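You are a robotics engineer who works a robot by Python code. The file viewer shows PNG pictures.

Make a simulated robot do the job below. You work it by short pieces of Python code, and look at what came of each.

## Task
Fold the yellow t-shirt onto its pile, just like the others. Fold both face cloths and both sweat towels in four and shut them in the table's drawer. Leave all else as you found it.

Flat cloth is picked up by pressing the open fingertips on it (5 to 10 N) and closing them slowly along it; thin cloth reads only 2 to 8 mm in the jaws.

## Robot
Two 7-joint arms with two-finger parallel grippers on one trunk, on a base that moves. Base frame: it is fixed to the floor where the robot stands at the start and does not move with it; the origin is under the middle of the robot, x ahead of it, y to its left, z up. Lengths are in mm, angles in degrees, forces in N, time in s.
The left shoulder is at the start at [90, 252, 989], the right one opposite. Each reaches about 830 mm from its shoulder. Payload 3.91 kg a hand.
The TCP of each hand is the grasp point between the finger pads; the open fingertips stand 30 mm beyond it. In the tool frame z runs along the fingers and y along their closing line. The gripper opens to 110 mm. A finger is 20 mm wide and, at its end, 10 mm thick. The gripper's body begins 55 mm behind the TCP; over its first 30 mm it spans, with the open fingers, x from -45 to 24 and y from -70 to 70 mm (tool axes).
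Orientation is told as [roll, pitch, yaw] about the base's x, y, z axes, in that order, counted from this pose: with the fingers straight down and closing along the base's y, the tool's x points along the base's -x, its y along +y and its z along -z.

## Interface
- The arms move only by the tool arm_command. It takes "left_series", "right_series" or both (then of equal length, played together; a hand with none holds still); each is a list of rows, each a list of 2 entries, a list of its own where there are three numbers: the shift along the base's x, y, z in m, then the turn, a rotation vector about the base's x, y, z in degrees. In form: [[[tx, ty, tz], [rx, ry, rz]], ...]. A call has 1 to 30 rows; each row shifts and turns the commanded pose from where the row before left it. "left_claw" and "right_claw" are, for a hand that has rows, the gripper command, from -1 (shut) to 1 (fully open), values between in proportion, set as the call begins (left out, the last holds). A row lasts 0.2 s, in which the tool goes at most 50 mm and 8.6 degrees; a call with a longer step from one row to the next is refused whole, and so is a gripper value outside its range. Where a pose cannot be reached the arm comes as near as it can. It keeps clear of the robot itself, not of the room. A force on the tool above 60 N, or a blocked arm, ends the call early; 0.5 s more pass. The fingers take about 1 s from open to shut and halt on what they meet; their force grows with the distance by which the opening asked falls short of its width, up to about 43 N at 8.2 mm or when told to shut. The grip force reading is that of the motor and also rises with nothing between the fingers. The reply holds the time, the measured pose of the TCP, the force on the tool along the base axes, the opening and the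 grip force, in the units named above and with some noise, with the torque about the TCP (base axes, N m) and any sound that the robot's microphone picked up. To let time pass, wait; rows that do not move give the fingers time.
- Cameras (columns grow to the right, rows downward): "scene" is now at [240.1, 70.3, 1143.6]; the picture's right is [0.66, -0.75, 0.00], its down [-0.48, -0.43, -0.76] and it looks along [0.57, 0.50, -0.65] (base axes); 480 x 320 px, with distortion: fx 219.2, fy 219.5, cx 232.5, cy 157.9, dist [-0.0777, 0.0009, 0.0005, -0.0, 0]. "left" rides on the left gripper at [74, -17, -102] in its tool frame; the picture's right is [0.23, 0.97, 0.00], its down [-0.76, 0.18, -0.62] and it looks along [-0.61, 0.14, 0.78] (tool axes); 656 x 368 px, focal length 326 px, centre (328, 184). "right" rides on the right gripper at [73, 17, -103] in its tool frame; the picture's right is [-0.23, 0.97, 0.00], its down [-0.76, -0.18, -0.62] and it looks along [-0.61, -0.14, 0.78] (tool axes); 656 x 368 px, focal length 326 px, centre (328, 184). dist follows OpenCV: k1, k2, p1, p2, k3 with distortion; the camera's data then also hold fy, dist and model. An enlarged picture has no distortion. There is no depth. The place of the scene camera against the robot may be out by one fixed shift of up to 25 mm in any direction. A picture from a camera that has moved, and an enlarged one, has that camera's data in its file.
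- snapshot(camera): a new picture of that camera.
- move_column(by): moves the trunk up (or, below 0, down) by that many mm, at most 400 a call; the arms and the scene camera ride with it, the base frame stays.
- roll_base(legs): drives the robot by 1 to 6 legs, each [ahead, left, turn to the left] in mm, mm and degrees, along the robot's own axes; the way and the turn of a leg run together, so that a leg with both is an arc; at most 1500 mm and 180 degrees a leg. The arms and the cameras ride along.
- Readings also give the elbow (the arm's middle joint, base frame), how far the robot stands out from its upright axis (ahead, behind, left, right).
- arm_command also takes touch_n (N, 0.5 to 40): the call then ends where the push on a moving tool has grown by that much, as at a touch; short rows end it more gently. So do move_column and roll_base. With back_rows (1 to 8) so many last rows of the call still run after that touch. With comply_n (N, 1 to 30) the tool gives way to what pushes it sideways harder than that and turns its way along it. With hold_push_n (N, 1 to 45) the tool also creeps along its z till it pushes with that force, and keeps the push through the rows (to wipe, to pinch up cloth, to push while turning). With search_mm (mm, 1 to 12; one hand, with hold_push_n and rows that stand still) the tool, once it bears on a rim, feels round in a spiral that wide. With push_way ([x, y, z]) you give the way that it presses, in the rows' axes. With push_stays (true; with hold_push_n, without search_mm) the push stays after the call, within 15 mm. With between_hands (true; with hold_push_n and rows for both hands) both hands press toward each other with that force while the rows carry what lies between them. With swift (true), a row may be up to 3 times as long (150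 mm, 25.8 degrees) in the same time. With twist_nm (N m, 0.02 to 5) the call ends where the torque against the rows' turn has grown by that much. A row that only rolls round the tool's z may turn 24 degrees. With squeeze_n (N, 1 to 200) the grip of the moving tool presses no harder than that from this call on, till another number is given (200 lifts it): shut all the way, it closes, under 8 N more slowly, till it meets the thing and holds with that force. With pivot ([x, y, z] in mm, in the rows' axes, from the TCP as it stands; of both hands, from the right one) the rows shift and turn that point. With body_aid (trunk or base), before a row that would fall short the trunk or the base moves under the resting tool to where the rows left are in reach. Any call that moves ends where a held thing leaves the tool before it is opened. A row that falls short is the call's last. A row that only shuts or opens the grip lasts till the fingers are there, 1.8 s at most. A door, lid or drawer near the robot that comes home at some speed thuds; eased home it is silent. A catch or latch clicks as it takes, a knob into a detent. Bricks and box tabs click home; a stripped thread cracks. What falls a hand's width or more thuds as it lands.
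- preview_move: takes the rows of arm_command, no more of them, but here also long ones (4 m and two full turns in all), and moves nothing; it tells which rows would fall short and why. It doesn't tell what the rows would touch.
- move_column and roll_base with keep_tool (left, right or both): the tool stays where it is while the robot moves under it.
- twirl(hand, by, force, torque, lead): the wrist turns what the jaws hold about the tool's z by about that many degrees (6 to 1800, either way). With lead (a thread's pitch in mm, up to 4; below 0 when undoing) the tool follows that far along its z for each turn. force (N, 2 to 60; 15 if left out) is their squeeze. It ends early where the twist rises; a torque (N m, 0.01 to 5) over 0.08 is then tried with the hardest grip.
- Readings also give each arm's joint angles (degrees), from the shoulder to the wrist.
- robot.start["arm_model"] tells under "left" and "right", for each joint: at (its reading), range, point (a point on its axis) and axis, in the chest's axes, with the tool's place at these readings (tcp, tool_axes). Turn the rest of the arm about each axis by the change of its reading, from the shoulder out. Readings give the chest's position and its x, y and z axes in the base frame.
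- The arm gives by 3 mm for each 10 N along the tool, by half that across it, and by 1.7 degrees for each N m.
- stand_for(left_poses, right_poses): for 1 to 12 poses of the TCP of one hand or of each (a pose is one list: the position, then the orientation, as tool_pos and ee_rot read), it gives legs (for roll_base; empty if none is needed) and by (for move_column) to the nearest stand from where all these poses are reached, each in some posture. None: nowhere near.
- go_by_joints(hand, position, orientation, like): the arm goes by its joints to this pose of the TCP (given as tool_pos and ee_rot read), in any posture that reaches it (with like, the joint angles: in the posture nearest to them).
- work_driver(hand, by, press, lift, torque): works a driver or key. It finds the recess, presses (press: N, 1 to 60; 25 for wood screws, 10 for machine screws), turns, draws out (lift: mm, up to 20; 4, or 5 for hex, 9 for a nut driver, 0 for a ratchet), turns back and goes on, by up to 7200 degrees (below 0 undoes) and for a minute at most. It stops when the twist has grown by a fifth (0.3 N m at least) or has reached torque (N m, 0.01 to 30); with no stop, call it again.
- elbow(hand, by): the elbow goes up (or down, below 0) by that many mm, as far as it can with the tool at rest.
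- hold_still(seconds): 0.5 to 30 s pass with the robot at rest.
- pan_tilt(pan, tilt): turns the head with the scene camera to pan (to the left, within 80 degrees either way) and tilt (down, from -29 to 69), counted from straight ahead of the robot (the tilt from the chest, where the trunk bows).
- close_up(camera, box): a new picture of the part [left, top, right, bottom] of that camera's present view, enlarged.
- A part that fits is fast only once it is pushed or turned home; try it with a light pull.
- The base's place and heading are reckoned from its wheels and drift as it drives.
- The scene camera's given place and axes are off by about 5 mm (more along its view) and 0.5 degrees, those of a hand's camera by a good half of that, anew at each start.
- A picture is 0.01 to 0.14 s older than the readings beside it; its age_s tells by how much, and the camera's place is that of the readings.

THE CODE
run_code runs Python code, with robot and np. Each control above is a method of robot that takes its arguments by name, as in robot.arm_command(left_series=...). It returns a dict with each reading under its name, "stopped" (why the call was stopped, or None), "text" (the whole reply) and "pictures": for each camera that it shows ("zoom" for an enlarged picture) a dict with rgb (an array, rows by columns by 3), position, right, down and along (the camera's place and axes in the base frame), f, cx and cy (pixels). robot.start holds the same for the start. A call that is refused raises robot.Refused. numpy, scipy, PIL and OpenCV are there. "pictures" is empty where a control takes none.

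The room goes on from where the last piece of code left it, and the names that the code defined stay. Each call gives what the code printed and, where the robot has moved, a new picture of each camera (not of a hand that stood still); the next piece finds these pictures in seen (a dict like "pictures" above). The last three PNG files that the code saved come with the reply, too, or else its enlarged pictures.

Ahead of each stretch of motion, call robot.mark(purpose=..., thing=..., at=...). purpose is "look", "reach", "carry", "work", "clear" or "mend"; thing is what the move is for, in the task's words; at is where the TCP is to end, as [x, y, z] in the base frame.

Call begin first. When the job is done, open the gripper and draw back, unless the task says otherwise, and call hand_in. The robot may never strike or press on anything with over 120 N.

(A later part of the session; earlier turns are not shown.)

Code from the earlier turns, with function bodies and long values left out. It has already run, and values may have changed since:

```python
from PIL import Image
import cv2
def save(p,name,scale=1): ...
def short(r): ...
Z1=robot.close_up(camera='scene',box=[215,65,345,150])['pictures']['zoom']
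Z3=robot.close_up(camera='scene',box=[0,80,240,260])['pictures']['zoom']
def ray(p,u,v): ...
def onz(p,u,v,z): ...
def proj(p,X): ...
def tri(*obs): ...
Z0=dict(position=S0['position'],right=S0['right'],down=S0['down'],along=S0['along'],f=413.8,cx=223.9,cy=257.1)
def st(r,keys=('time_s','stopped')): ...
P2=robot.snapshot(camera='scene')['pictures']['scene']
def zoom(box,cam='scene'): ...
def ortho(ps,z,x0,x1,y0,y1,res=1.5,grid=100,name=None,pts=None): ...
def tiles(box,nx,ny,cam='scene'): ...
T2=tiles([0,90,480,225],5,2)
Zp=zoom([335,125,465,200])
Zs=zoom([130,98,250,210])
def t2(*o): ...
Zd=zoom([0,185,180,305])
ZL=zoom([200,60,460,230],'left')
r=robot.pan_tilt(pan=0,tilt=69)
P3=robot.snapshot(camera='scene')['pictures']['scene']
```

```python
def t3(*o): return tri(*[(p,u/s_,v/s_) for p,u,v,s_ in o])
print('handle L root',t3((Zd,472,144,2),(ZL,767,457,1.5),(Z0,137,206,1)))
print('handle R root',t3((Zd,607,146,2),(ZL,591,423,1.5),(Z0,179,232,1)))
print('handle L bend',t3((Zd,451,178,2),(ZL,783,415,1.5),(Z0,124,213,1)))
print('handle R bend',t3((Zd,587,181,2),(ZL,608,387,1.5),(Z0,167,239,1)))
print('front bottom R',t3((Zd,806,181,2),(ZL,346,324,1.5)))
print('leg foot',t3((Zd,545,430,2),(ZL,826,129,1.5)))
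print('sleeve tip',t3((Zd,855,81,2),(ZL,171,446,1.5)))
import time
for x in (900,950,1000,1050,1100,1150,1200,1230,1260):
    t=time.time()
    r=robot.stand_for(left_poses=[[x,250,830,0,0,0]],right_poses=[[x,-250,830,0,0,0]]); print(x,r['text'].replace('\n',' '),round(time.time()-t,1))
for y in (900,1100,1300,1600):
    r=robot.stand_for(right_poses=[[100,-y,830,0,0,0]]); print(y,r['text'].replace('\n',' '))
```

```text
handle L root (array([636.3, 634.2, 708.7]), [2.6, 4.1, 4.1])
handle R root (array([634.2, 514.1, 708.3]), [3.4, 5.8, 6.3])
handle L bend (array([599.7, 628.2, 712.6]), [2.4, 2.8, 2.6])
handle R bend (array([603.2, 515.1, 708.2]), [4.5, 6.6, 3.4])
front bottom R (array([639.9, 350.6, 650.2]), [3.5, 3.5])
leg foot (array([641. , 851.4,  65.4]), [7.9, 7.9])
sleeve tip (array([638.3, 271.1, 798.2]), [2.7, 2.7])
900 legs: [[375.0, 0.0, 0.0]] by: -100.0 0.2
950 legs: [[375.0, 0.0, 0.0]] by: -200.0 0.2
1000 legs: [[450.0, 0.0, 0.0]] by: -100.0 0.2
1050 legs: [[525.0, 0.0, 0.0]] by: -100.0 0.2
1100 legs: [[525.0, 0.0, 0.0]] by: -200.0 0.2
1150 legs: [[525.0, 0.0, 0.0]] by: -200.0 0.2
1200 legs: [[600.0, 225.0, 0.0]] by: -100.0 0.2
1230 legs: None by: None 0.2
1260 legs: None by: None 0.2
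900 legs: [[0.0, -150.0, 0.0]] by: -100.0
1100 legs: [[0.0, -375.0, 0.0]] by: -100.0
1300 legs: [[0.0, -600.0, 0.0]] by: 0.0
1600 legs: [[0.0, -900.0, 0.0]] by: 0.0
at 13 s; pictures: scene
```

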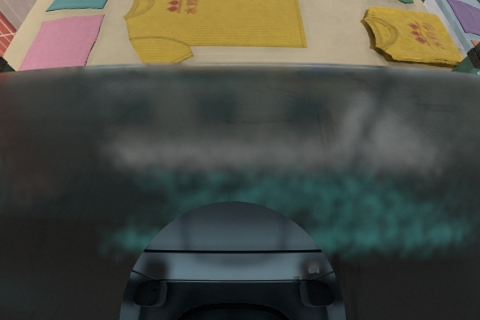

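```python
from scipy.spatial.transform import Rotation as Ro, Slerp
from scipy.optimize import least_squares
RZ0=np.diag([-1.,1,-1])
def Rrpy(e): return Ro.from_euler('xyz',e,degrees=True)
AM=robot.start['arm_model']
def fk(h,q):
    m=AM[h]; R=np.eye(3); t=np.zeros(3); pts=[]
    for i in range(7):
        p=np.array(m['point'][i]); a=np.array(m['axis'][i]); a=a/np.linalg.norm(a)
        pts.append(R@p+t)
        Ri=Ro.from_rotvec(a*np.radians(q[i]-m['at'][i])).as_matrix()
        t=R@(p-Ri@p)+t; R=R@Ri
    return R@np.array(m['tcp'])+t, R@np.array(m['tool_axes']).T, np.array(pts)
def chest_of(r): return np.array(r['chest position']),np.array(r['chest axes']).T
def chest_model(bx,by,z,hd=0):
    a=np.radians(np.interp(z,[753,1000.7,1239.4,1266],[60,36.3,13.6,10])); x=np.interp(z,[753,1000.7,1239.4,1266],[120,72,4,-5])
    Rz=Ro.from_euler('z',hd,degrees=True).as_matrix()
    return np.array([bx,by,0])+Rz@np.array([x,0,z]),Rz@Ro.from_euler('y',a).as_matrix()
def ik(h,pos,rot,ch,q0):
    c,C=ch; Rt=(rot if isinstance(rot,Ro) else Rrpy(rot)).as_matrix()@RZ0
    pc=C.T@(np.array(pos)-c); Rc=C.T@Rt; rg=np.array(AM[h]['range']); q0=np.clip(q0,rg[:,0]+3.1,rg[:,1]-3.1)
    def f(q):
        p,R,_=fk(h,q)
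        return np.r_[p-pc,Ro.from_matrix(R@Rc.T).as_rotvec()*300,(q-q0)*0.01]
    s=least_squares(f,q0,bounds=(rg[:,0]+1,rg[:,1]-1),max_nfev=60)
    e=f(s.x); pts=fk(h,s.x)[2]@C.T+c
    return s.x.round(0),round(float(np.linalg.norm(e[:6])),1),pts[3].round(0)
cur=robot.hold_still.__doc__
LAST=r0=None
r=robot.snapshot(camera='scene'); print([k for k in r.keys()])
ql=np.array([7.4,112.3,12.7,131.7,110.8,-79.5,44.0])
ch=(np.array([5.9,.2,1239.4]),Ro.from_euler('y',13.6,degrees=True).as_matrix())
p,R,pts=fk('left',ql); print(ch[1]@p+ch[0], ch[1]@pts[3]+ch[0])
for yaw in (-90,0,90):
  for cz in (1000,1080,1160):
    ch=chest_model(450,65,cz)
    print(yaw,cz,ik('left',[1147,390,830],[0,0,yaw],ch,np.array([60,40,0,40,90,-60,40.])))
    print('   ',ik('left',[680,390,835],[0,0,yaw],ch,ql))
```

```text
['stopped', 'text', 'taken', 'pictures']
[ 308.57623633  367.51870795 1128.62731236] [  68.71289736  557.64556474 1363.12040423]
-90 1000 (array([128.,   6.,  42.,   3., 137.,  96.,  82.]), 23.3, array([ 866.,  371., 1021.]))
    (array([-65.,  87., 113., 143., 108., -98., -38.]), 83.2, array([550., 651., 998.]))
-90 1080 (array([113.,   6.,  46.,   3., 135.,  87.,  82.]), 4.4, array([ 847.,  371., 1059.]))
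    (array([-65.,  90.,  79., 143.,  85., -83., -37.]), 65.2, array([ 548.,  650., 1063.]))
-90 1160 (array([ 98.,  11., -68.,  11.,  68., -78., -91.]), 22.4, array([ 821.,  354., 1086.]))
    (array([-36., 106.,  17., 143.,  63., -59., -19.]), 21.9, array([ 596.,  634., 1184.]))
0 1000 (array([ 114.,   23.,  -46.,   45.,   53., -108.,   12.]), 0.0, array([850., 427., 943.]))
    (array([-65.,  87., 113., 143., 108., -98.,  51.]), 83.2, array([550., 651., 998.]))
0 1080 (array([105.,  16., -47.,  27.,  49., -95.,   4.]), 0.0, array([ 838.,  389., 1014.]))
    (array([  1., 146., -13., 143., 105., -23.,  47.]), 65.1, array([ 671.,  509., 1297.]))
0 1160 (array([ 96.,  10., -48.,  11.,  49., -80.,  -2.]), 22.3, array([ 821.,  353., 1086.]))
    (array([-42., 103.,  25., 143.,  63., -63.,  68.]), 21.9, array([ 583.,  639., 1167.]))
90 1000 (array([ 112.,   21.,  -39.,   45.,   46., -110.,  100.]), 0.0, array([852., 419., 935.]))
    (array([ 36., 146., -17., 143., 134., -46., 111.]), 83.2, array([ 567.,  510., 1259.]))
90 1080 (array([104.,  15., -40.,  27.,  43., -96.,  93.]), 0.0, array([ 838.,  385., 1010.]))
    (array([  1., 146., -13., 143., 105., -23., 137.]), 65.2, array([ 671.,  509., 1297.]))
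90 1160 (array([ 97.,  11., -57.,  11.,  58., -79.,  88.]), 22.3, array([ 821.,  353., 1086.]))
    (array([-47., 100.,  31., 143.,  63., -65., 157.]), 21.9, array([ 575.,  642., 1156.]))
at 13 s; pictures: none, as the robot has not moved
```

```python
from scipy.interpolate import PchipInterpolator
LAST=None
def upd(r):
    global LAST
    LAST=r; return r
def pose(h): return np.array(LAST[h+'_tool_pos'],float),Rrpy(LAST[h+'_ee_rot'])
def RR(x): return x if isinstance(x,Ro) else Rrpy(x)
def PY(pitch,yaw):
    "yaw about the fingers first, then lean about base y"
    return Ro.from_euler('y',pitch,degrees=True)*Ro.from_euler('z',yaw,degrees=True)
def claw(mm): return float(np.clip(mm/55.-1,-1,1))
def plan(L=None,R=None,step=40,rstep=7.5,ease=True,smooth=True,n=None,start=None):
    W={}
    for h,w in(('left',L),('right',R)):
        if w is None: continue
        p0,r0=pose(h) if start is None else start[h]; ps=[p0];rs=[r0]
        for e in w:
            if len(e)==2: p,r_=e
            else: p,r_=e,None
            ps.append(np.array(p,float) if p is not None else ps[-1]); rs.append(RR(r_) if r_ is not None else rs[-1])
        W[h]=(np.array(ps),rs)
    m=len(next(iter(W.values()))[0]); assert all(len(v[0])==m for v in W.values())
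    seg=np.array([max(max(np.linalg.norm(v[0][i+1]-v[0][i])/step,np.degrees((v[1][i+1]*v[1][i].inv()).magnitude())/rstep) for v in W.values()) for i in range(m-1)])
    seg=np.maximum(seg,1e-3); T=np.r_[0,np.cumsum(seg)]
    N=n or max(1,int(np.ceil(T[-1]))+(1 if ease and T[-1]>1.5 else 0))
    while True:
        w=np.ones(N)
        if ease and N>=3: w[0]=w[-1]=0.5
        ts=np.r_[0,np.cumsum(w)]/w.sum()*T[-1]; ts[-1]=T[-1]; ts=np.minimum(ts,T[-1])
        out={};ok=True;tr={}
        for h,(ps,rs) in W.items():
            P=PchipInterpolator(T,ps)(ts) if smooth else np.stack([np.interp(ts,T,ps[:,k]) for k in range(3)],1)
            Q=Slerp(T,Ro.concatenate(rs))(ts)
            dP=np.diff(P,axis=0); dR=np.degrees((Q[1:]*Q[:-1].inv()).as_rotvec())
            if np.linalg.norm(dP,axis=1).max()>49.5 or np.linalg.norm(dR,axis=1).max()>8.5: ok=False
            out[h+'_series']=[[list(map(float,a/1000)),list(map(float,b))] for a,b in zip(dP,dR)]
        if ok: return out
        N+=1
def prev(rows):
    n=len(next(iter(rows.values())))
    if n>30:
        k=int(np.ceil(n/30)); rr={}
        for h,v in rows.items():
            rr[h]=[]
            for i in range(0,n,k):
                q=Ro.identity()
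                for e in v[i:i+k]: q=Ro.from_rotvec(e[1],degrees=True)*q
                rr[h].append([list(map(float,np.sum([e[0] for e in v[i:i+k]],0))),list(map(float,q.as_rotvec(degrees=True)))])
        rows=rr
    t=robot.preview_move(**rows)['text']; print(n,'rows:',t); return t
def run(rows,lc=None,rc=None,quiet=False,**kw):
    n=len(next(iter(rows.values()))); k=int(np.ceil(n/30)); sz=int(np.ceil(n/k))
    for i in range(0,n,sz):
        a={h:v[i:i+sz] for h,v in rows.items()}
        if lc is not None: a['left_claw']=claw(lc)
        if rc is not None: a['right_claw']=claw(rc)
        r=upd(robot.arm_command(**a,**kw))
        if r['stopped']: break
    if not quiet or r['stopped']: st(r)
    return r
def mv(L=None,R=None,lc=None,rc=None,step=40,rstep=7.5,ease=True,smooth=True,n=None,quiet=False,**kw):
    return run(plan(L,R,step,rstep,ease,smooth,n),lc,rc,quiet,**kw)
def snap(c='scene'): return robot.snapshot(camera=c)['pictures'][c]
robot.mark(purpose='reach',thing='yellow t-shirt',at=[430,330,1080])
upd(robot.pan_tilt(pan=0,tilt=45))
rows=plan(L=[([430,330,1080],[0,0,-90])],R=[([430,-330,1080],[0,0,90])]); prev(rows)
r=run(rows,lc=50,rc=50)
```

```text
14 rows: every row is in reach
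t=17.7 stop=None
left: p=[429.5, 329.5, 1079.5] rot=[0.2, -0.1, -90.3] F=[-0.2, 0.1, 0.1] open=50.0 gf=0.1 j=[-30.4, 128.4, 35.7, 111.0, 111.0, -67.5, -48.2] el=[196.1, 502.0, 1376.0]
right: p=[430.2, -330.3, 1080.4] rot=[-0.3, -0.2, 90.0] F=[0.6, -0.2, 0.0] open=49.7 gf=0.0 j=[-30.4, 128.3, 35.8, 110.8, 111.1, -67.6, -48.1] el=[196.1, -502.0, 1376.1]
base=[1.9, 2.1, 0.2] chest=[5.7, 0.2, 1239.4] cx=[0.972, 0.0, -0.2348] trav=[-488.0, 27.0] out=[490.0, 280.0, 580.0, 580.0] head=[0.0, 45.0]
left joints allow a turn about the tool's z of: [120.0, -230.0]
right joints allow a turn about the tool's z of: [230.0, -120.0]
at 18 s; pictures: scene, right, left
```

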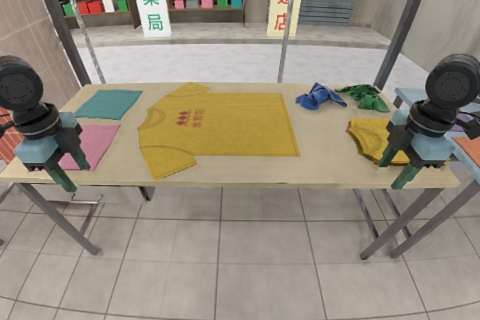

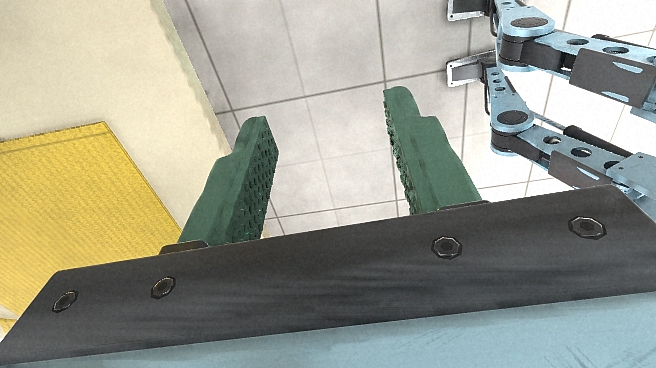

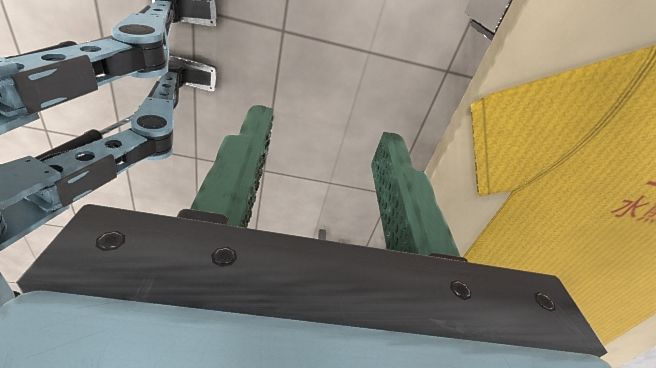

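```python
Lp,Rp=seen['left'],seen['right']
print('left knee',tri((Lp,138,30),(Rp,512,118)),'right knee',tri((Lp,150,122),(Rp,528,24)))
print('toes',tri((Lp,215,24),(Rp,448,63)),tri((Lp,214,68),(Rp,448,20)))
def ony(p,u,v,y):
    o,d=ray(p,u,v); return (o+d*(y-o[1])/d[1]).round()
for uv in ((170,50),(95,95),(30,110),(0,130)): print('Lleg',ony(Lp,*uv,130))
for uv in ((172,150),(90,195),(55,212),(5,248)): print('Rleg',ony(Lp,*uv,-130))
print('sleeve tip',tri((Lp,472,105),(Zs,289/2,597/2)),'cuff',tri((Lp,479,195),(Zs,525/2,497/2)),'pit',tri((Lp,512,191),(Zs,511/2,449/2)))
print('hem',tri((Rp,106,122),(P2,300,177.5),(Z3,753/2,256/2)))
save(zoom([0,0,300,260],'left'),'a.png',1.5); save(zoom([420,0,656,220],'right'),'b.png',1.5)
```

```text
left knee (array([ 25.1, 117.5, 369. ]), [4.8, 4.8]) right knee (array([  22.5, -125.1,  371.3]), [8.9, 8.9])
toes (array([103.3,  68.3,  15.7]), [9.3, 9.3]) (array([104.4, -76.3,  24.8]), [8.6, 8.6])
Lleg [141. 130. 477.]
Lleg [118. 130. 715.]
Lleg [ 75. 130. 785.]
Lleg [ 76. 130. 837.]
Rleg [ 125. -130.  470.]
Rleg [  34. -130.  671.]
Rleg [   3. -130.  728.]
Rleg [ -19. -130.  820.]
sleeve tip (array([631.6, 269.1, 800.4]), [1.3, 1.3]) cuff (array([716.7, 134. , 798.8]), [1.2, 1.2]) pit (array([765.4, 150.2, 795.4]), [1.3, 1.3])
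hem (array([ 755.1, -267. ,  799.3]), [8.3, 4.1, 4.8])
at 18 s; pictures: a.png, b.png
```

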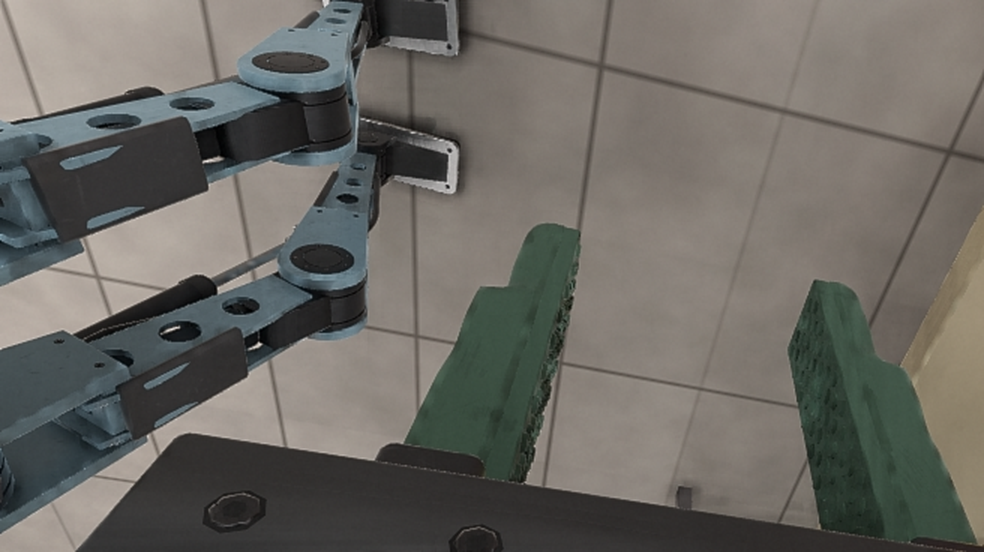

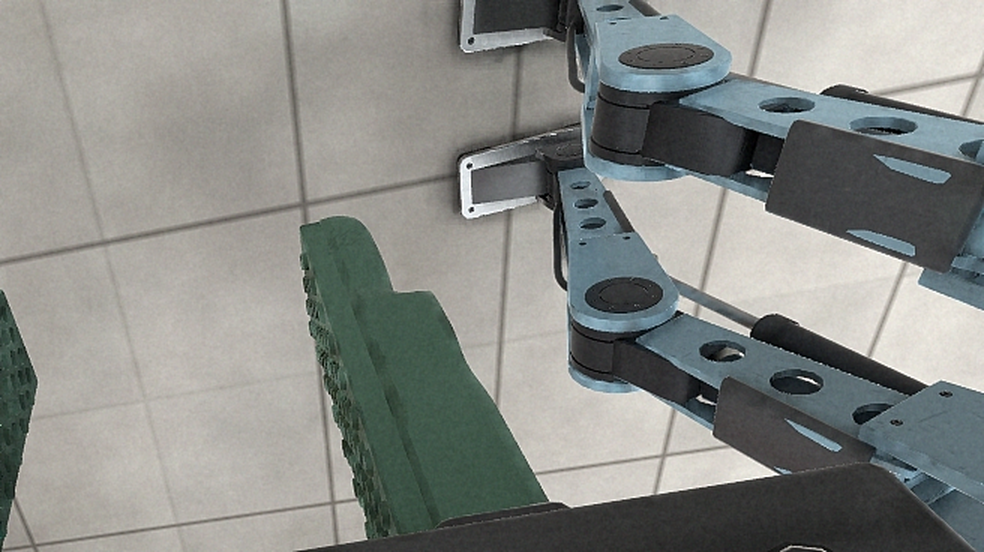

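```python
def mask_col(im,name):
    hsv=cv2.cvtColor(cv2.GaussianBlur(im,(3,3),0),cv2.COLOR_RGB2HSV); H,S,V=[hsv[...,i].astype(int) for i in range(3)]
    m={'yellow':(H>14)&(H<32)&(S>135)&(V>50),'pink':((H>150)|(H<2))&(S>45)&(V>60),'teal':(H>78)&(H<100)&(S>50)&(V>40),
       'blue':(H>100)&(H<125)&(S>70),'green':(H>50)&(H<80)&(S>70)}[name]
    return cv2.morphologyEx(m.astype(np.uint8),cv2.MORPH_OPEN,np.ones((3,3),np.uint8))
def outline(ps,z,box,name,eps=6,res=1.0,png=None,grid=50):
    x0,x1,y0,y1=box; im=ortho(ps,z,x0,x1,y0,y1,res=res,grid=0)
    cs,_=cv2.findContours(mask_col(im,name),cv2.RETR_EXTERNAL,cv2.CHAIN_APPROX_NONE)
    c=max(cs,key=cv2.contourArea); a=cv2.approxPolyDP(c,eps/res,True)[:,0]
    pts=np.c_[x1-a[:,1]*res,y1-a[:,0]*res]
    (cx,cy),(w,h),ang=cv2.minAreaRect(c)
    print(name,'poly',pts.round().astype(int).tolist(),'area',round(cv2.contourArea(c)*res*res),'rect',(round(x1-cy*res),round(y1-cx*res)),round(w*res),round(h*res),round(ang,1))
    if png: ortho(ps,z,x0,x1,y0,y1,res=res,grid=grid,name=png,pts=pts)
    return pts
pts=outline(T2,801,(580,1450,-350,500),'yellow',png='a.png')
for cz in (1080,1120,1160):
    ch=chest_model(490,60,cz)
    print(cz,'grasp',ik('left',[1145,375,830],[0,0,-90],ch,np.array([80,30,-40,40,50,-80,-80.])),ik('right',[1137,-245,830],[0,0,90],ch,np.array([80,30,-40,40,50,-80,-80.])))
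for cz in (1160,1239):
    ch=chest_model(490,60,cz)
    for pt in (-20,-40,-60): print(cz,pt,'hang',ik('left',[1200,375,1350],PY(pt,-90),ch,np.array([100,30,-40,40,50,-80,-80.])))
    for pt in (0,-20): print(cz,pt,'lay',ik('left',[700,375,835],PY(pt,-90),ch,np.array([0,100,20,130,100,-60,-40.])))
```

```text
yellow poly [[1394, 256], [1231, 369], [1227, 364], [1218, 376], [1104, 416], [1095, 434], [1066, 420], [1018, 414], [969, 421], [938, 438], [913, 419], [797, 378], [648, 288], [632, 267], [714, 135], [761, 149], [756, -264], [1252, -272], [1259, 144], [1304, 127], [1320, 130]] area 370542 rect (1011, 83) 708 762 0.8
1080 grasp (array([  94.,   25.,  -43.,   56.,   51., -104.,  -74.]), 0.0, array([848., 437., 963.])) (array([  93.,   26.,  -43.,   60.,   51., -105.,  -71.]), 0.0, array([ 844., -319.,  957.]))
1120 grasp (array([ 90.,  23., -44.,  48.,  49., -98., -77.]), 0.0, array([841., 421., 998.])) (array([ 88.,  24., -44.,  53.,  50., -99., -74.]), 0.0, array([ 836., -306.,  990.]))
1160 grasp (array([ 87.,  18., -46.,  36.,  48., -90., -82.]), 0.0, array([ 838.,  397., 1039.])) (array([ 85.,  20., -46.,  42.,  48., -92., -78.]), 0.0, array([ 831., -285., 1028.]))
1160 -20 hang (array([ 140.,    9.,  -42.,   11.,   42., -101.,  -91.]), 57.4, array([ 817.,  342., 1331.]))
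1160 -40 hang (array([140.,   9., -46.,  11.,  47., -86., -92.]), 1.7, array([ 817.,  345., 1330.]))
1160 -60 hang (array([119.,  26., -40.,  61.,  42., -83., -73.]), 0.0, array([ 836.,  442., 1219.]))
1160 0 lay (array([-65.,  99.,  48., 143.,  62., -68., -23.]), 38.3, array([ 610.,  637., 1138.]))
1160 -20 lay (array([  98.,   90., -129.,  143.,   27.,  -52.,  -16.]), 75.0, array([ 557.,  645., 1129.]))
1239 -20 hang (array([126.,   9., -54.,  11.,  54., -95., -91.]), 40.3, array([ 814.,  342., 1377.]))
1239 -40 hang (array([116.,  19., -44.,  38.,  47., -88., -81.]), 0.0, array([ 824.,  400., 1322.]))
1239 -60 hang (array([102.,  29., -41.,  67.,  41., -77., -70.]), 0.0, array([ 814.,  458., 1246.]))
1239 0 lay (array([ -1.,  64., -26., 138.,  43., -85., -37.]), 0.0, array([ 500.,  605., 1074.]))
1239 -20 lay (array([-23.,  63., -16., 143.,  15., -69., -33.]), 1.4, array([ 442.,  604., 1088.]))
at 18 s; pictures: a.png
```

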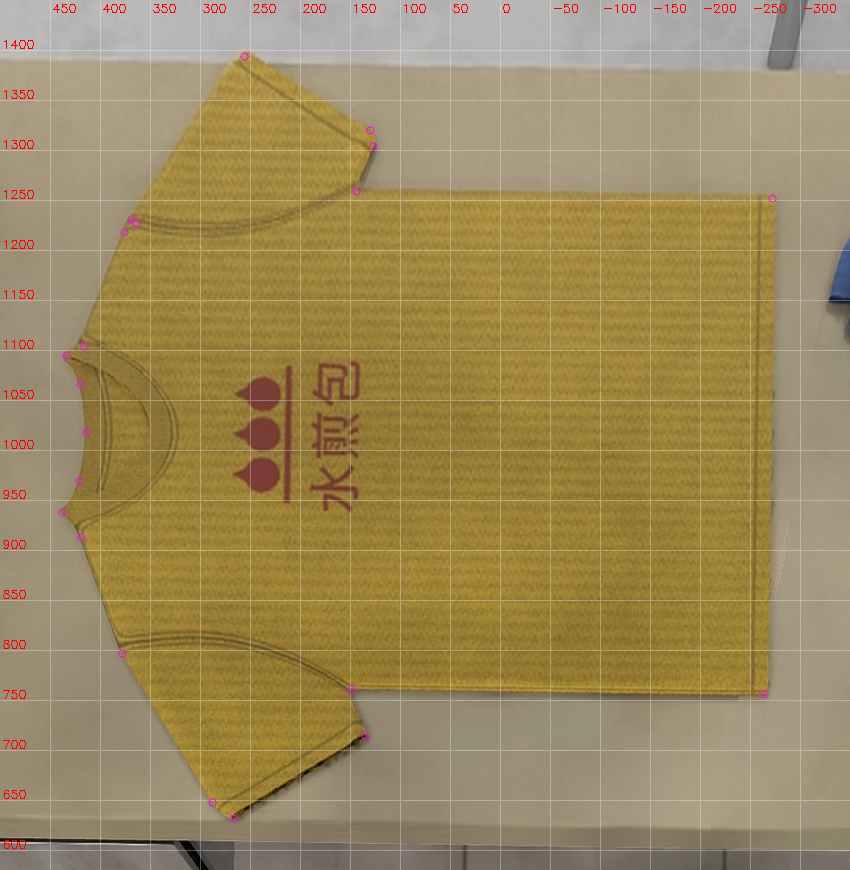

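```python
robot.mark(purpose='reach',thing='yellow t-shirt',at=[920,390,1000])
r=upd(robot.roll_base(legs=[[488,58,0]])); st(r)
if not r['stopped']:
    r=upd(robot.move_column(by=-80)); st(r)
T=tiles([0,40,480,320],4,3)
pts=outline(T,801,(580,1450,-400,550),'yellow',png='a.png')
```

```text
t=21.0 stop=None
left: p=[922.1, 390.3, 1078.8] rot=[0.0, -0.1, -89.9] F=[-0.1, -0.2, -0.1] open=50.0 gf=0.0 j=[-30.5, 128.5, 35.7, 110.9, 111.1, -67.5, -48.2] el=[688.0, 561.8, 1376.0]
right: p=[924.9, -269.4, 1079.7] rot=[-0.2, -0.2, 90.2] F=[0.5, -0.2, -0.2] open=49.7 gf=0.1 j=[-30.3, 128.2, 35.7, 111.0, 111.0, -67.6, -48.1] el=[691.0, -443.1, 1375.9]
base=[493.3, 60.6, 0.2] chest=[499.8, 58.8, 1239.3] cx=[0.9718, 0.0042, -0.2358] trav=[-487.0, 27.0] out=[490.0, 280.0, 580.0, 580.0] head=[0.0, 45.0]
t=22.5 stop=None
left: p=[921.3, 390.3, 999.8] rot=[0.2, -0.2, -89.9] F=[-0.5, 0.2, -0.3] open=50.0 gf=0.1 j=[-11.2, 124.6, 32.4, 118.8, 110.0, -68.7, -44.9] el=[695.0, 577.0, 1290.1]
right: p=[924.5, -269.5, 1001.4] rot=[-0.2, -0.2, 90.3] F=[0.5, -0.2, -0.3] open=49.7 gf=0.0 j=[-11.0, 124.7, 32.3, 118.6, 110.3, -68.9, -45.1] el=[699.1, -457.1, 1291.0]
base=[493.5, 60.6, 0.2] chest=[536.8, 59.1, 1153.5] cx=[0.8985, 0.0039, -0.4389] trav=[-407.0, 107.0] out=[490.0, 290.0, 600.0, 600.0] head=[0.0, 45.0]
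yellow poly [[1398, 260], [1230, 377], [1121, 418], [1097, 439], [1056, 421], [1012, 418], [973, 424], [939, 442], [913, 422], [802, 383], [728, 339], [729, 228], [762, 236], [758, -264], [1257, -271], [1263, 141], [1271, 146], [1318, 130]] area 360692 rect (1060, 85) 711 671 0.7
at 22 s; pictures: scene, right, left, a.png
```

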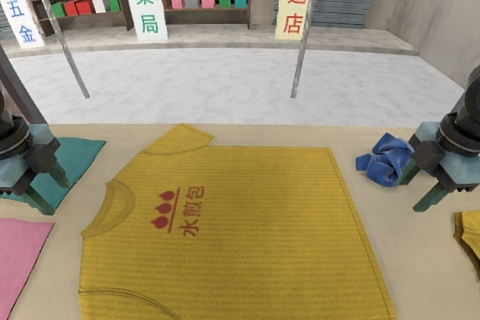

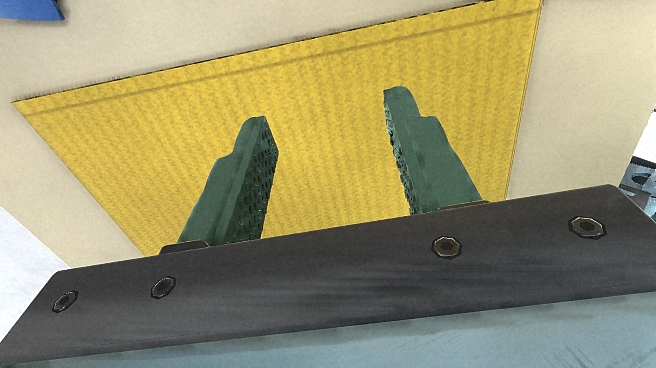

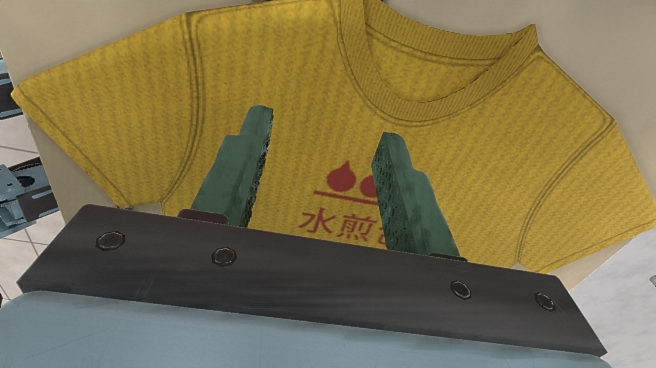

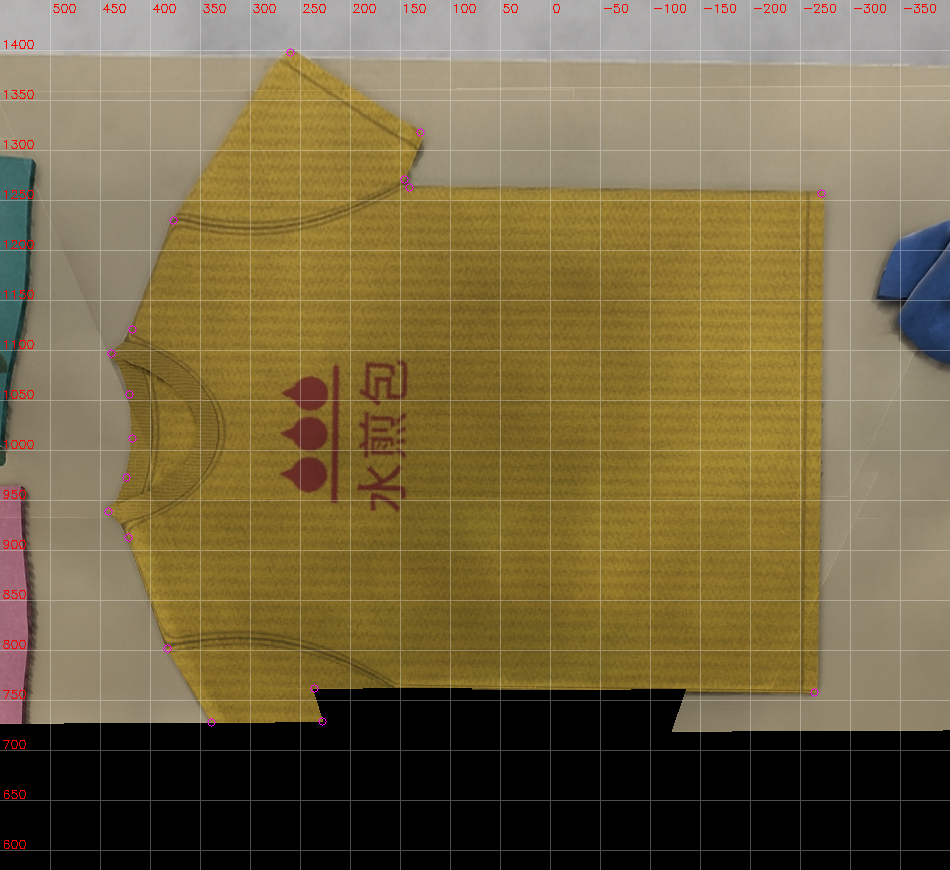

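```python
save(zoom([0,40,200,150],'right'),'a.png',1.5); save(zoom([400,0,640,135],'left'),'b.png',1.5)
outline([seen['left']],801,(580,1450,100,550),'yellow'); outline([seen['right']],801,(580,1450,-400,100),'yellow')
ortho([seen['left'],seen['right']],801,580,1450,-400,550,res=1.2,grid=50,name='c.png')
rows=plan(L=[([1155,374,860],[0,0,-90])],R=[([1145,-246,860],[0,0,90])]); prev(rows)
```

```text
yellow poly [[1395, 255], [1365, 291], [1236, 371], [1115, 418], [1092, 437], [1040, 417], [952, 425], [868, 405], [797, 377], [656, 289], [635, 264], [715, 135], [763, 156], [767, 135], [780, 135], [798, 154], [836, 266], [852, 275], [868, 313], [884, 310], [887, 282], [876, 134], [1062, 135], [1049, 146], [1050, 165], [1028, 209], [945, 212], [1023, 216], [996, 233], [1004, 254], [1003, 313], [1021, 311], [1049, 276], [1067, 272], [1173, 148], [1197, 135], [1255, 136], [1262, 151], [1321, 136]] area 143605 rect (1015, 285) 760 303 89.6
yellow poly [[1249, -37], [1193, -53], [1086, -163], [1057, -175], [1031, -206], [1004, -208], [1004, -162], [1070, -36], [874, -36], [888, -165], [886, -206], [870, -211], [859, -204], [850, -175], [834, -169], [781, -43], [756, -36], [749, -256], [786, -265], [1241, -277]] area 88016 rect (1000, -151) 241 496 1.4
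8 rows: left hand would fall short: row 7, 8 (row 7: joint 1, 2 at its end (1 is at the shoulder); short by 6.0 mm and 0.0 degrees; another posture of the arm reaches the last pose; with body_aid the robot looks for a place from which the rows are in reach)
right hand would fall short: row 8 (row 8: joint 1, 2 at its end (1 is at the shoulder); short by 14.0 mm and 0.0 degrees; another posture of the arm reaches the last pose; with body_aid the robot looks for a place from which the rows are in reach)
at 22 s; pictures: scene, a.png, b.png, c.png
```

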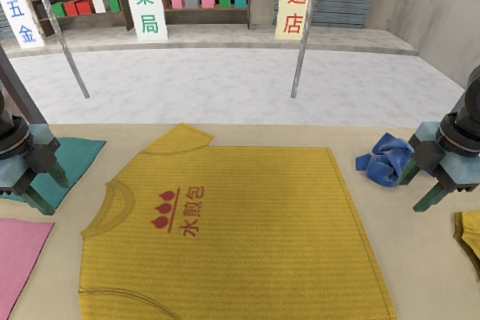

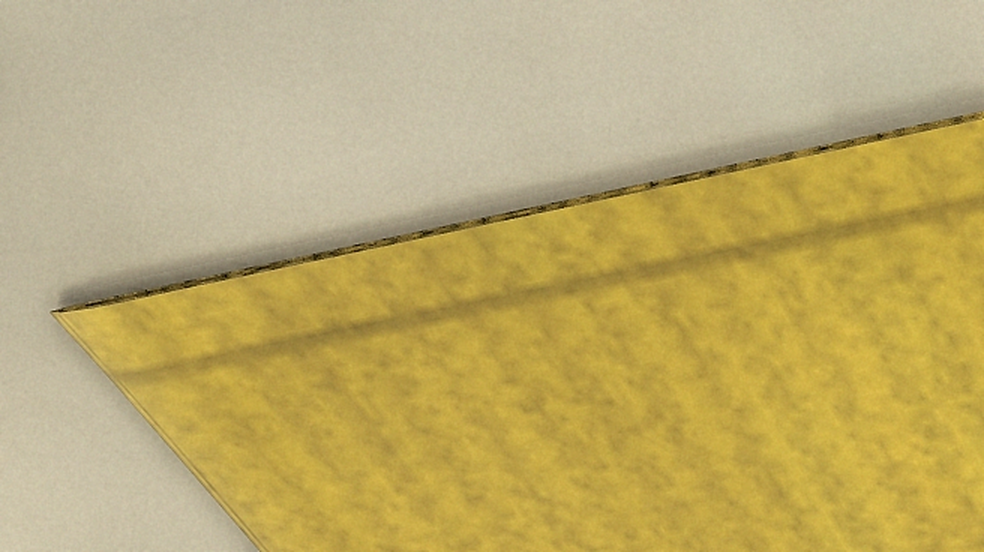

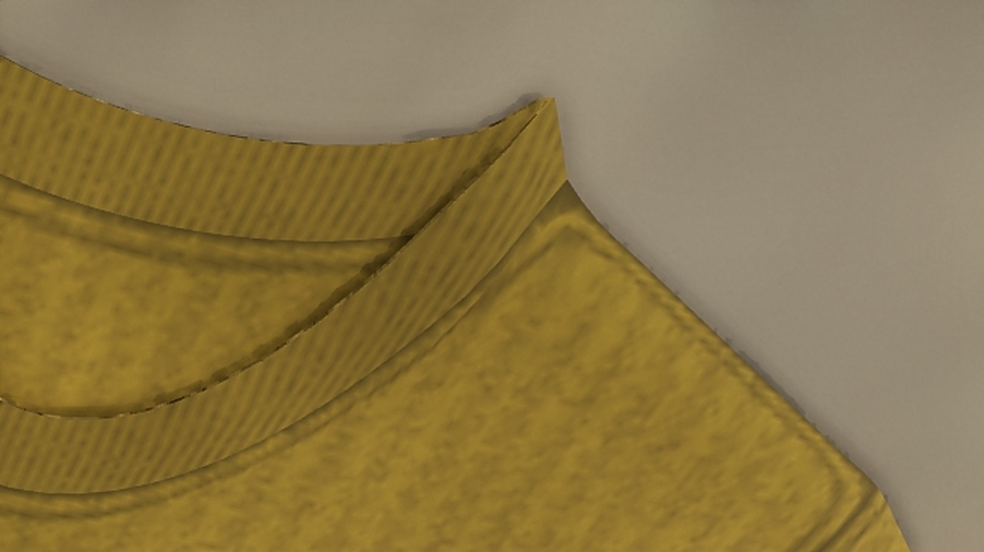

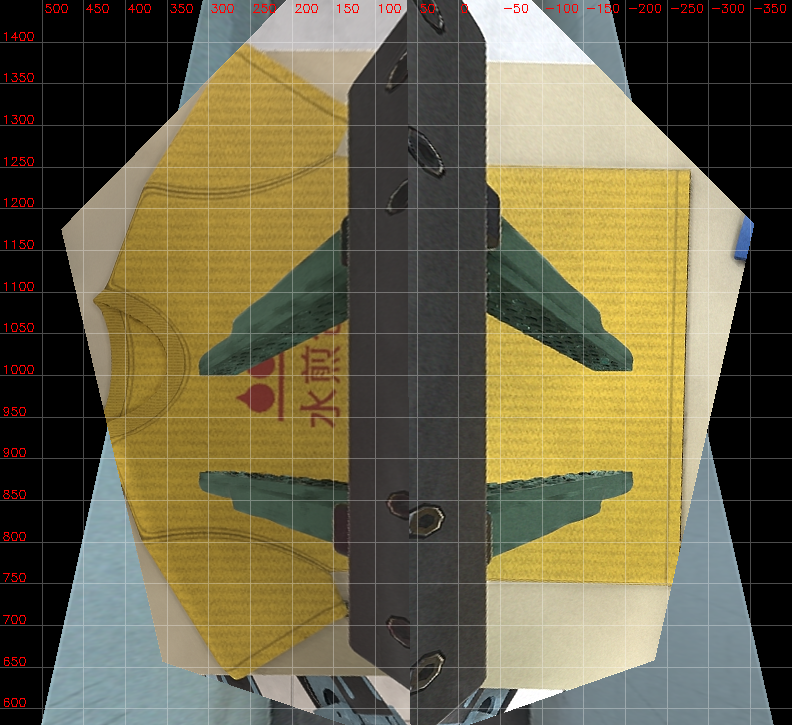

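```python
robot.mark(purpose='reach',thing='yellow t-shirt',at=[1150,374,833])
r=upd(robot.go_by_joints(hand='left',position=[1140,374,890],orientation=[0,0,-90],like=[85,25,-45,50,50,-90,-78])); 
robot.mark(purpose='reach',thing='yellow t-shirt',at=[1136,-250,833])
r=upd(robot.go_by_joints(hand='right',position=[1130,-250,890],orientation=[0,0,90],like=[85,25,-45,50,50,-90,-78])); st(r)
Lp,Rp=snap('left'),snap('right')
ortho([Lp],801,1000,1350,250,480,res=0.5,grid=50,name='a.png'); ortho([Rp],801,1000,1350,-340,-110,res=0.5,grid=50,name='b.png')
prev(plan(L=[([1150,374,830],[0,0,-90])],R=[([1136,-250,830],[0,0,90])]))
```

```text
t=31.6 stop=None
left: p=[1140.4, 374.0, 890.0] rot=[-0.1, -0.1, -89.8] F=[-0.1, -0.1, 0.2] open=50.0 gf=0.2 j=[94.2, 28.2, -53.6, 55.9, 59.7, -99.0, -71.0] el=[843.0, 449.0, 1047.0]
right: p=[1130.5, -249.6, 890.5] rot=[0.2, 0.0, 90.1] F=[0.5, 0.2, 0.3] open=49.7 gf=0.1 j=[91.7, 29.8, -51.1, 61.3, 58.6, -101.1, -68.8] el=[838.0, -337.1, 1038.0]
base=[493.5, 60.6, 0.2] chest=[537.0, 59.0, 1153.3] cx=[0.8983, 0.0039, -0.4393] trav=[-407.0, 107.0] out=[700.0, 290.0, 460.0, 480.0] head=[0.0, 45.0]
3 rows: every row is in reach
at 32 s; pictures: scene, right, left, a.png, b.png
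```

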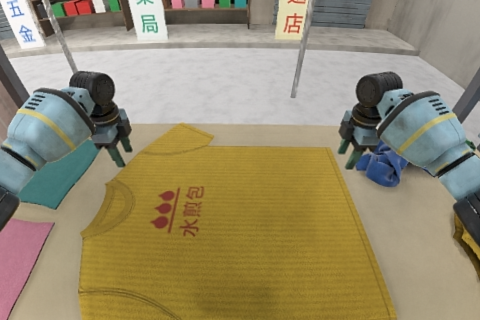

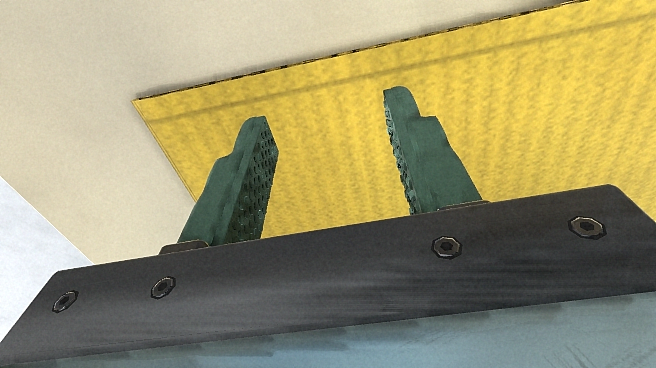

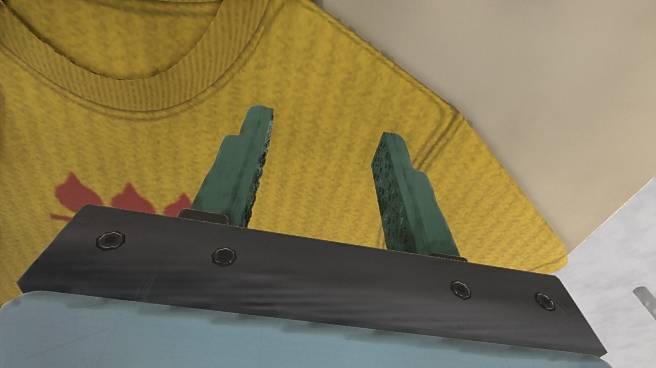

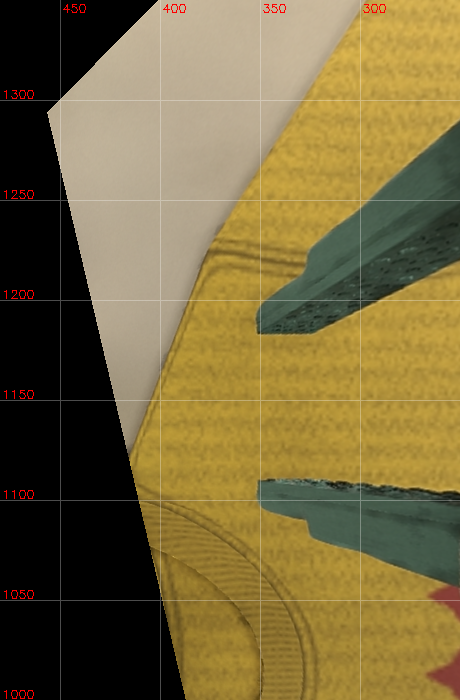

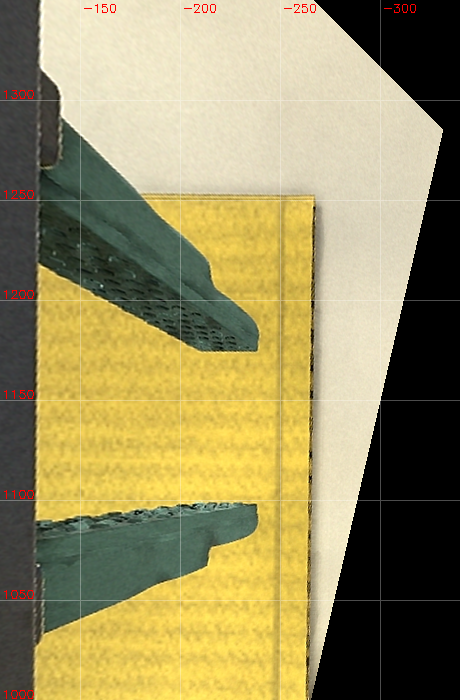

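```python
def still(hs,n): return {h+'_series':[[[0,0,0],[0,0,0]]]*n for h in hs}
def sf(r,hs=('left','right')):
    print(f"t={r['time_s']} stop={r['stopped']} "+' | '.join(f"{h[0]}: p={r[h+'_tool_pos']} F={r[h+'_contact_force']} o={r[h+'_opening']} gf={r[h+'_gripper_force']}" for h in hs))
robot.mark(purpose='reach',thing='yellow t-shirt',at=[1151,378,832])
r=mv(L=[([1151,378,842],[0,0,-90])],R=[([1141,-248,842],[0,0,90])],lc=60,rc=60,step=25,quiet=True); sf(r)
r=upd(robot.arm_command(**still(['left','right'],5),hold_push_n=7)); sf(r); print(r['text'][-600:])
```

```text
t=32.6 stop=None l: p=[1150.6, 378.4, 841.7] F=[-0.1, 0.0, 0.3] o=60.1 gf=0.0 | r: p=[1140.7, -248.8, 841.5] F=[0.7, -0.1, 0.1] o=59.6 gf=0.1
t=33.8 stop=None l: p=[1150.7, 378.0, 834.6] F=[-0.8, 0.7, 7.6] o=60.1 gf=0.1 | r: p=[1140.4, -248.8, 832.3] F=[0.3, 0.1, 7.4] o=59.6 gf=0.1
, 1.7]
right_wrist_torque: [-0.07, 0.17, 0.01]
right_opening: 59.6
right_gripper_force: 0.1
right_joint angles: [88.7, 26.5, -52.2, 53.2, 55.9, -93.2, -72.4]
right_elbow: [839.0, -319.0, 1020.0]
left joints allow a turn about the tool's z of: [100.0, -260.0]
right joints allow a turn about the tool's z of: [280.0, -100.0]
trunk travel left (down, up): [-407.0, 107.0]
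robot x, y, heading: [493.5, 60.6, 0.3]
stands out: [710.0, 290.0, 440.0, 460.0]
chest position: [536.1, 59.3, 1153.7]
chest axes: [[0.899, 0.0039, -0.4379], [-0.0044, 1.0, 0.0], [0.4379, 0.002, 0.899]]
head pan, tilt: [0.0, 45.0]
at 34 s; pictures: scene, right, left
```

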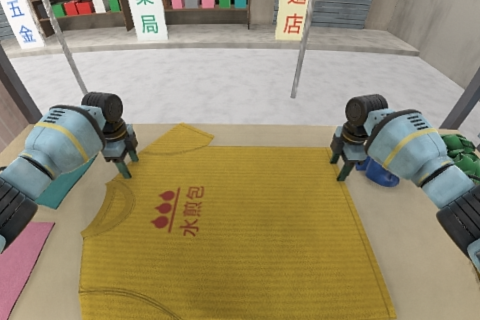

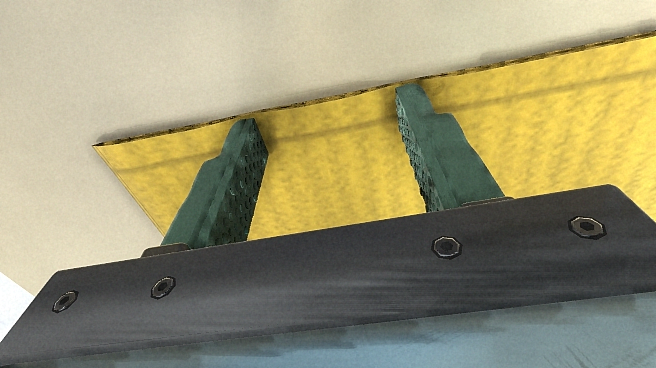

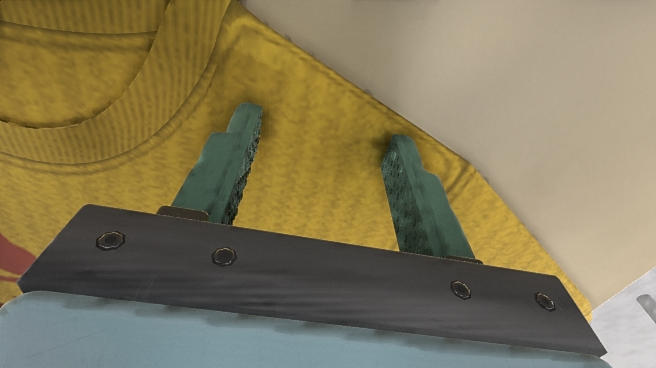

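```python
def shut(hs,push=7,steps=(42,24,0),verbose=True):
    for o in steps:
        a=still(hs,2 if o else 4)
        for h in hs: a[h+'_claw']=claw(o)
        r=upd(robot.arm_command(**a,hold_push_n=push))
        if verbose or not o: sf(r,hs)
    return r
robot.mark(purpose='work',thing='yellow t-shirt',at=[1151,378,833])
r=shut(['left','right'])
save(zoom([200,30,480,190],'left'),'a.png',1.3); save(zoom([190,30,470,190],'right'),'b.png',1.3)
```

```text
t=35.5 stop=None l: p=[1150.5, 377.6, 834.5] F=[-0.4, -1.3, 7.2] o=40.7 gf=0.8 | r: p=[1140.5, -248.3, 832.3] F=[0.0, 0.0, 7.0] o=40.0 gf=0.8
t=36.5 stop=None l: p=[1150.5, 377.6, 834.6] F=[-0.6, 0.6, 7.2] o=23.0 gf=0.6 | r: p=[1140.8, -248.4, 832.3] F=[0.2, 0.2, 6.7] o=23.4 gf=0.8
t=42.4 stop=None l: p=[1150.2, 377.7, 834.4] F=[-0.9, -0.7, 7.1] o=4.9 gf=9.2 | r: p=[1140.6, -247.9, 832.5] F=[1.1, -0.2, 7.6] o=5.6 gf=30.0
at 42 s; pictures: scene, right, left, a.png, b.png
```

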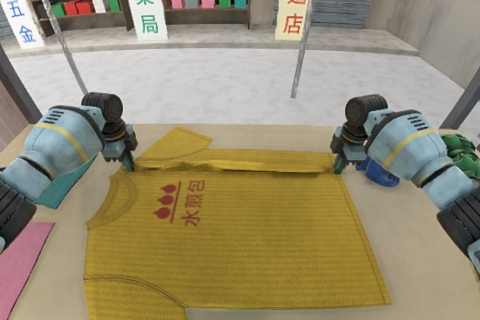

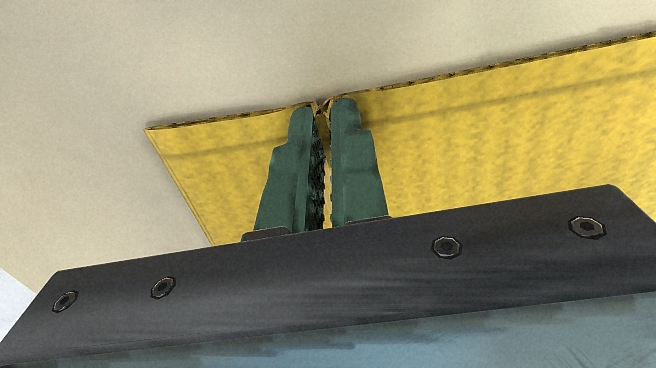

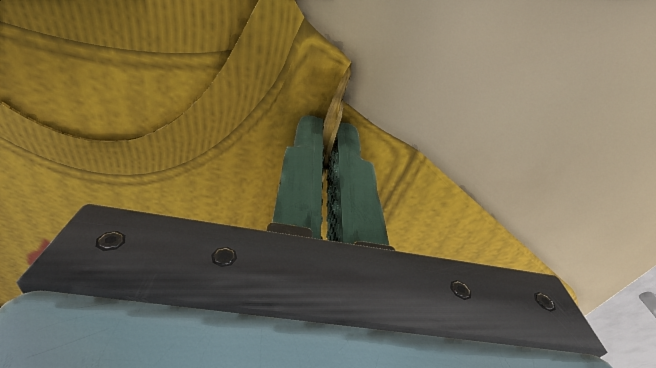

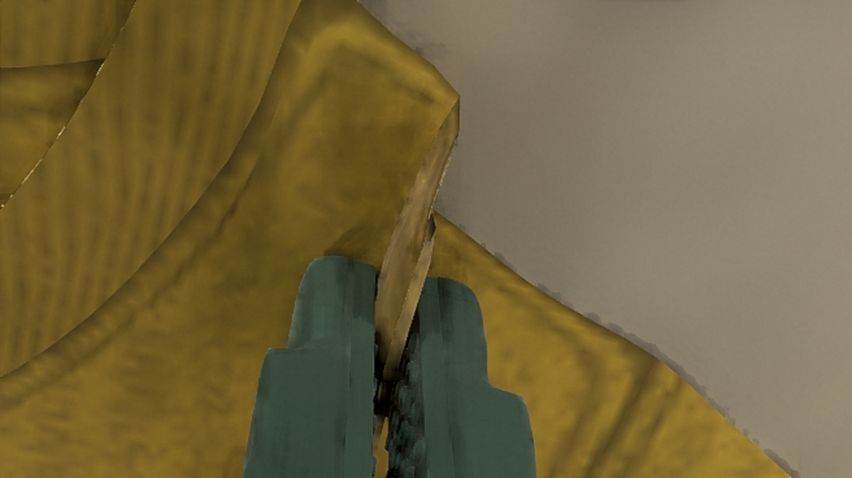

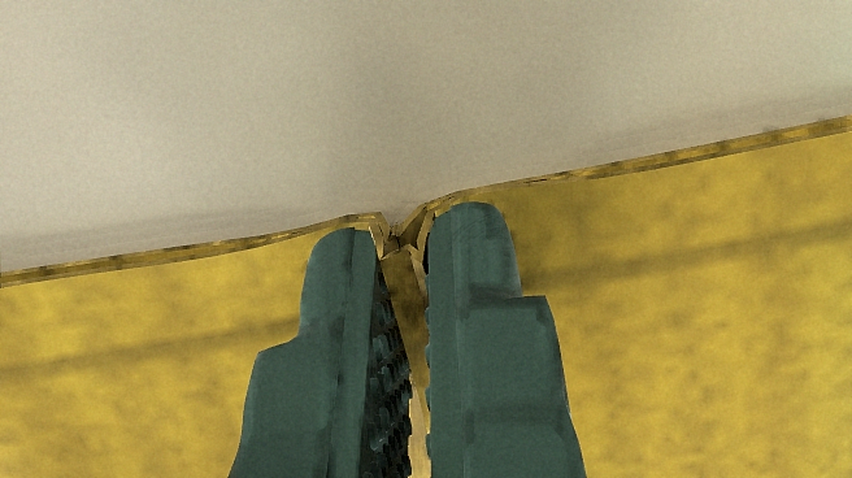

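```python
robot.mark(purpose='work',thing='yellow t-shirt',at=[1185,379,1335])
rows=plan(L=[([1148,379,900],PY(-5,-90)),([1145,379,1000],PY(-20,-90))],R=[([1142,-249,900],PY(-5,90)),([1145,-249,1000],PY(-20,90))],step=30); prev(rows)
r=run(rows,quiet=True); sf(r)
if not r['stopped'] and r['left_opening']>1.5 and r['right_opening']>1.5:
    r=upd(robot.move_column(by=85)); st(r)
    prev(plan(L=[([1185,379,1335],PY(-50,-90))],R=[([1185,-249,1335],PY(-50,90))],step=35))
```

```text
7 rows: every row is in reach
t=44.4 stop=None l: p=[1145.3, 379.3, 997.1] F=[-0.9, -0.9, -0.1] o=4.7 gf=8.3 | r: p=[1144.9, -249.5, 996.2] F=[0.3, 1.1, -1.0] o=5.6 gf=29.7
t=46.1 stop=None
left: p=[1146.6, 379.3, 1079.5] rot=[19.6, -0.1, -89.5] F=[-0.8, -0.1, 0.2] open=4.7 gf=9.3 j=[81.7, 29.1, -41.9, 65.0, 48.3, -94.7, -70.8] el=[802.0, 457.1, 1153.9]
right: p=[1145.9, -248.8, 1077.5] rot=[-19.6, -0.2, 89.9] F=[0.4, 1.1, -0.3] open=5.6 gf=30.2 j=[80.9, 29.0, -41.6, 66.7, 48.0, -95.3, -69.5] el=[805.0, -335.2, 1150.0]
base=[493.5, 60.6, 0.2] chest=[496.6, 59.0, 1243.9] cx=[0.9761, 0.0042, -0.2175] trav=[-492.0, 22.0] out=[690.0, 280.0, 470.0, 480.0] head=[0.0, 45.0]
9 rows: every row is in reach
at 46 s; pictures: scene, right, left
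```

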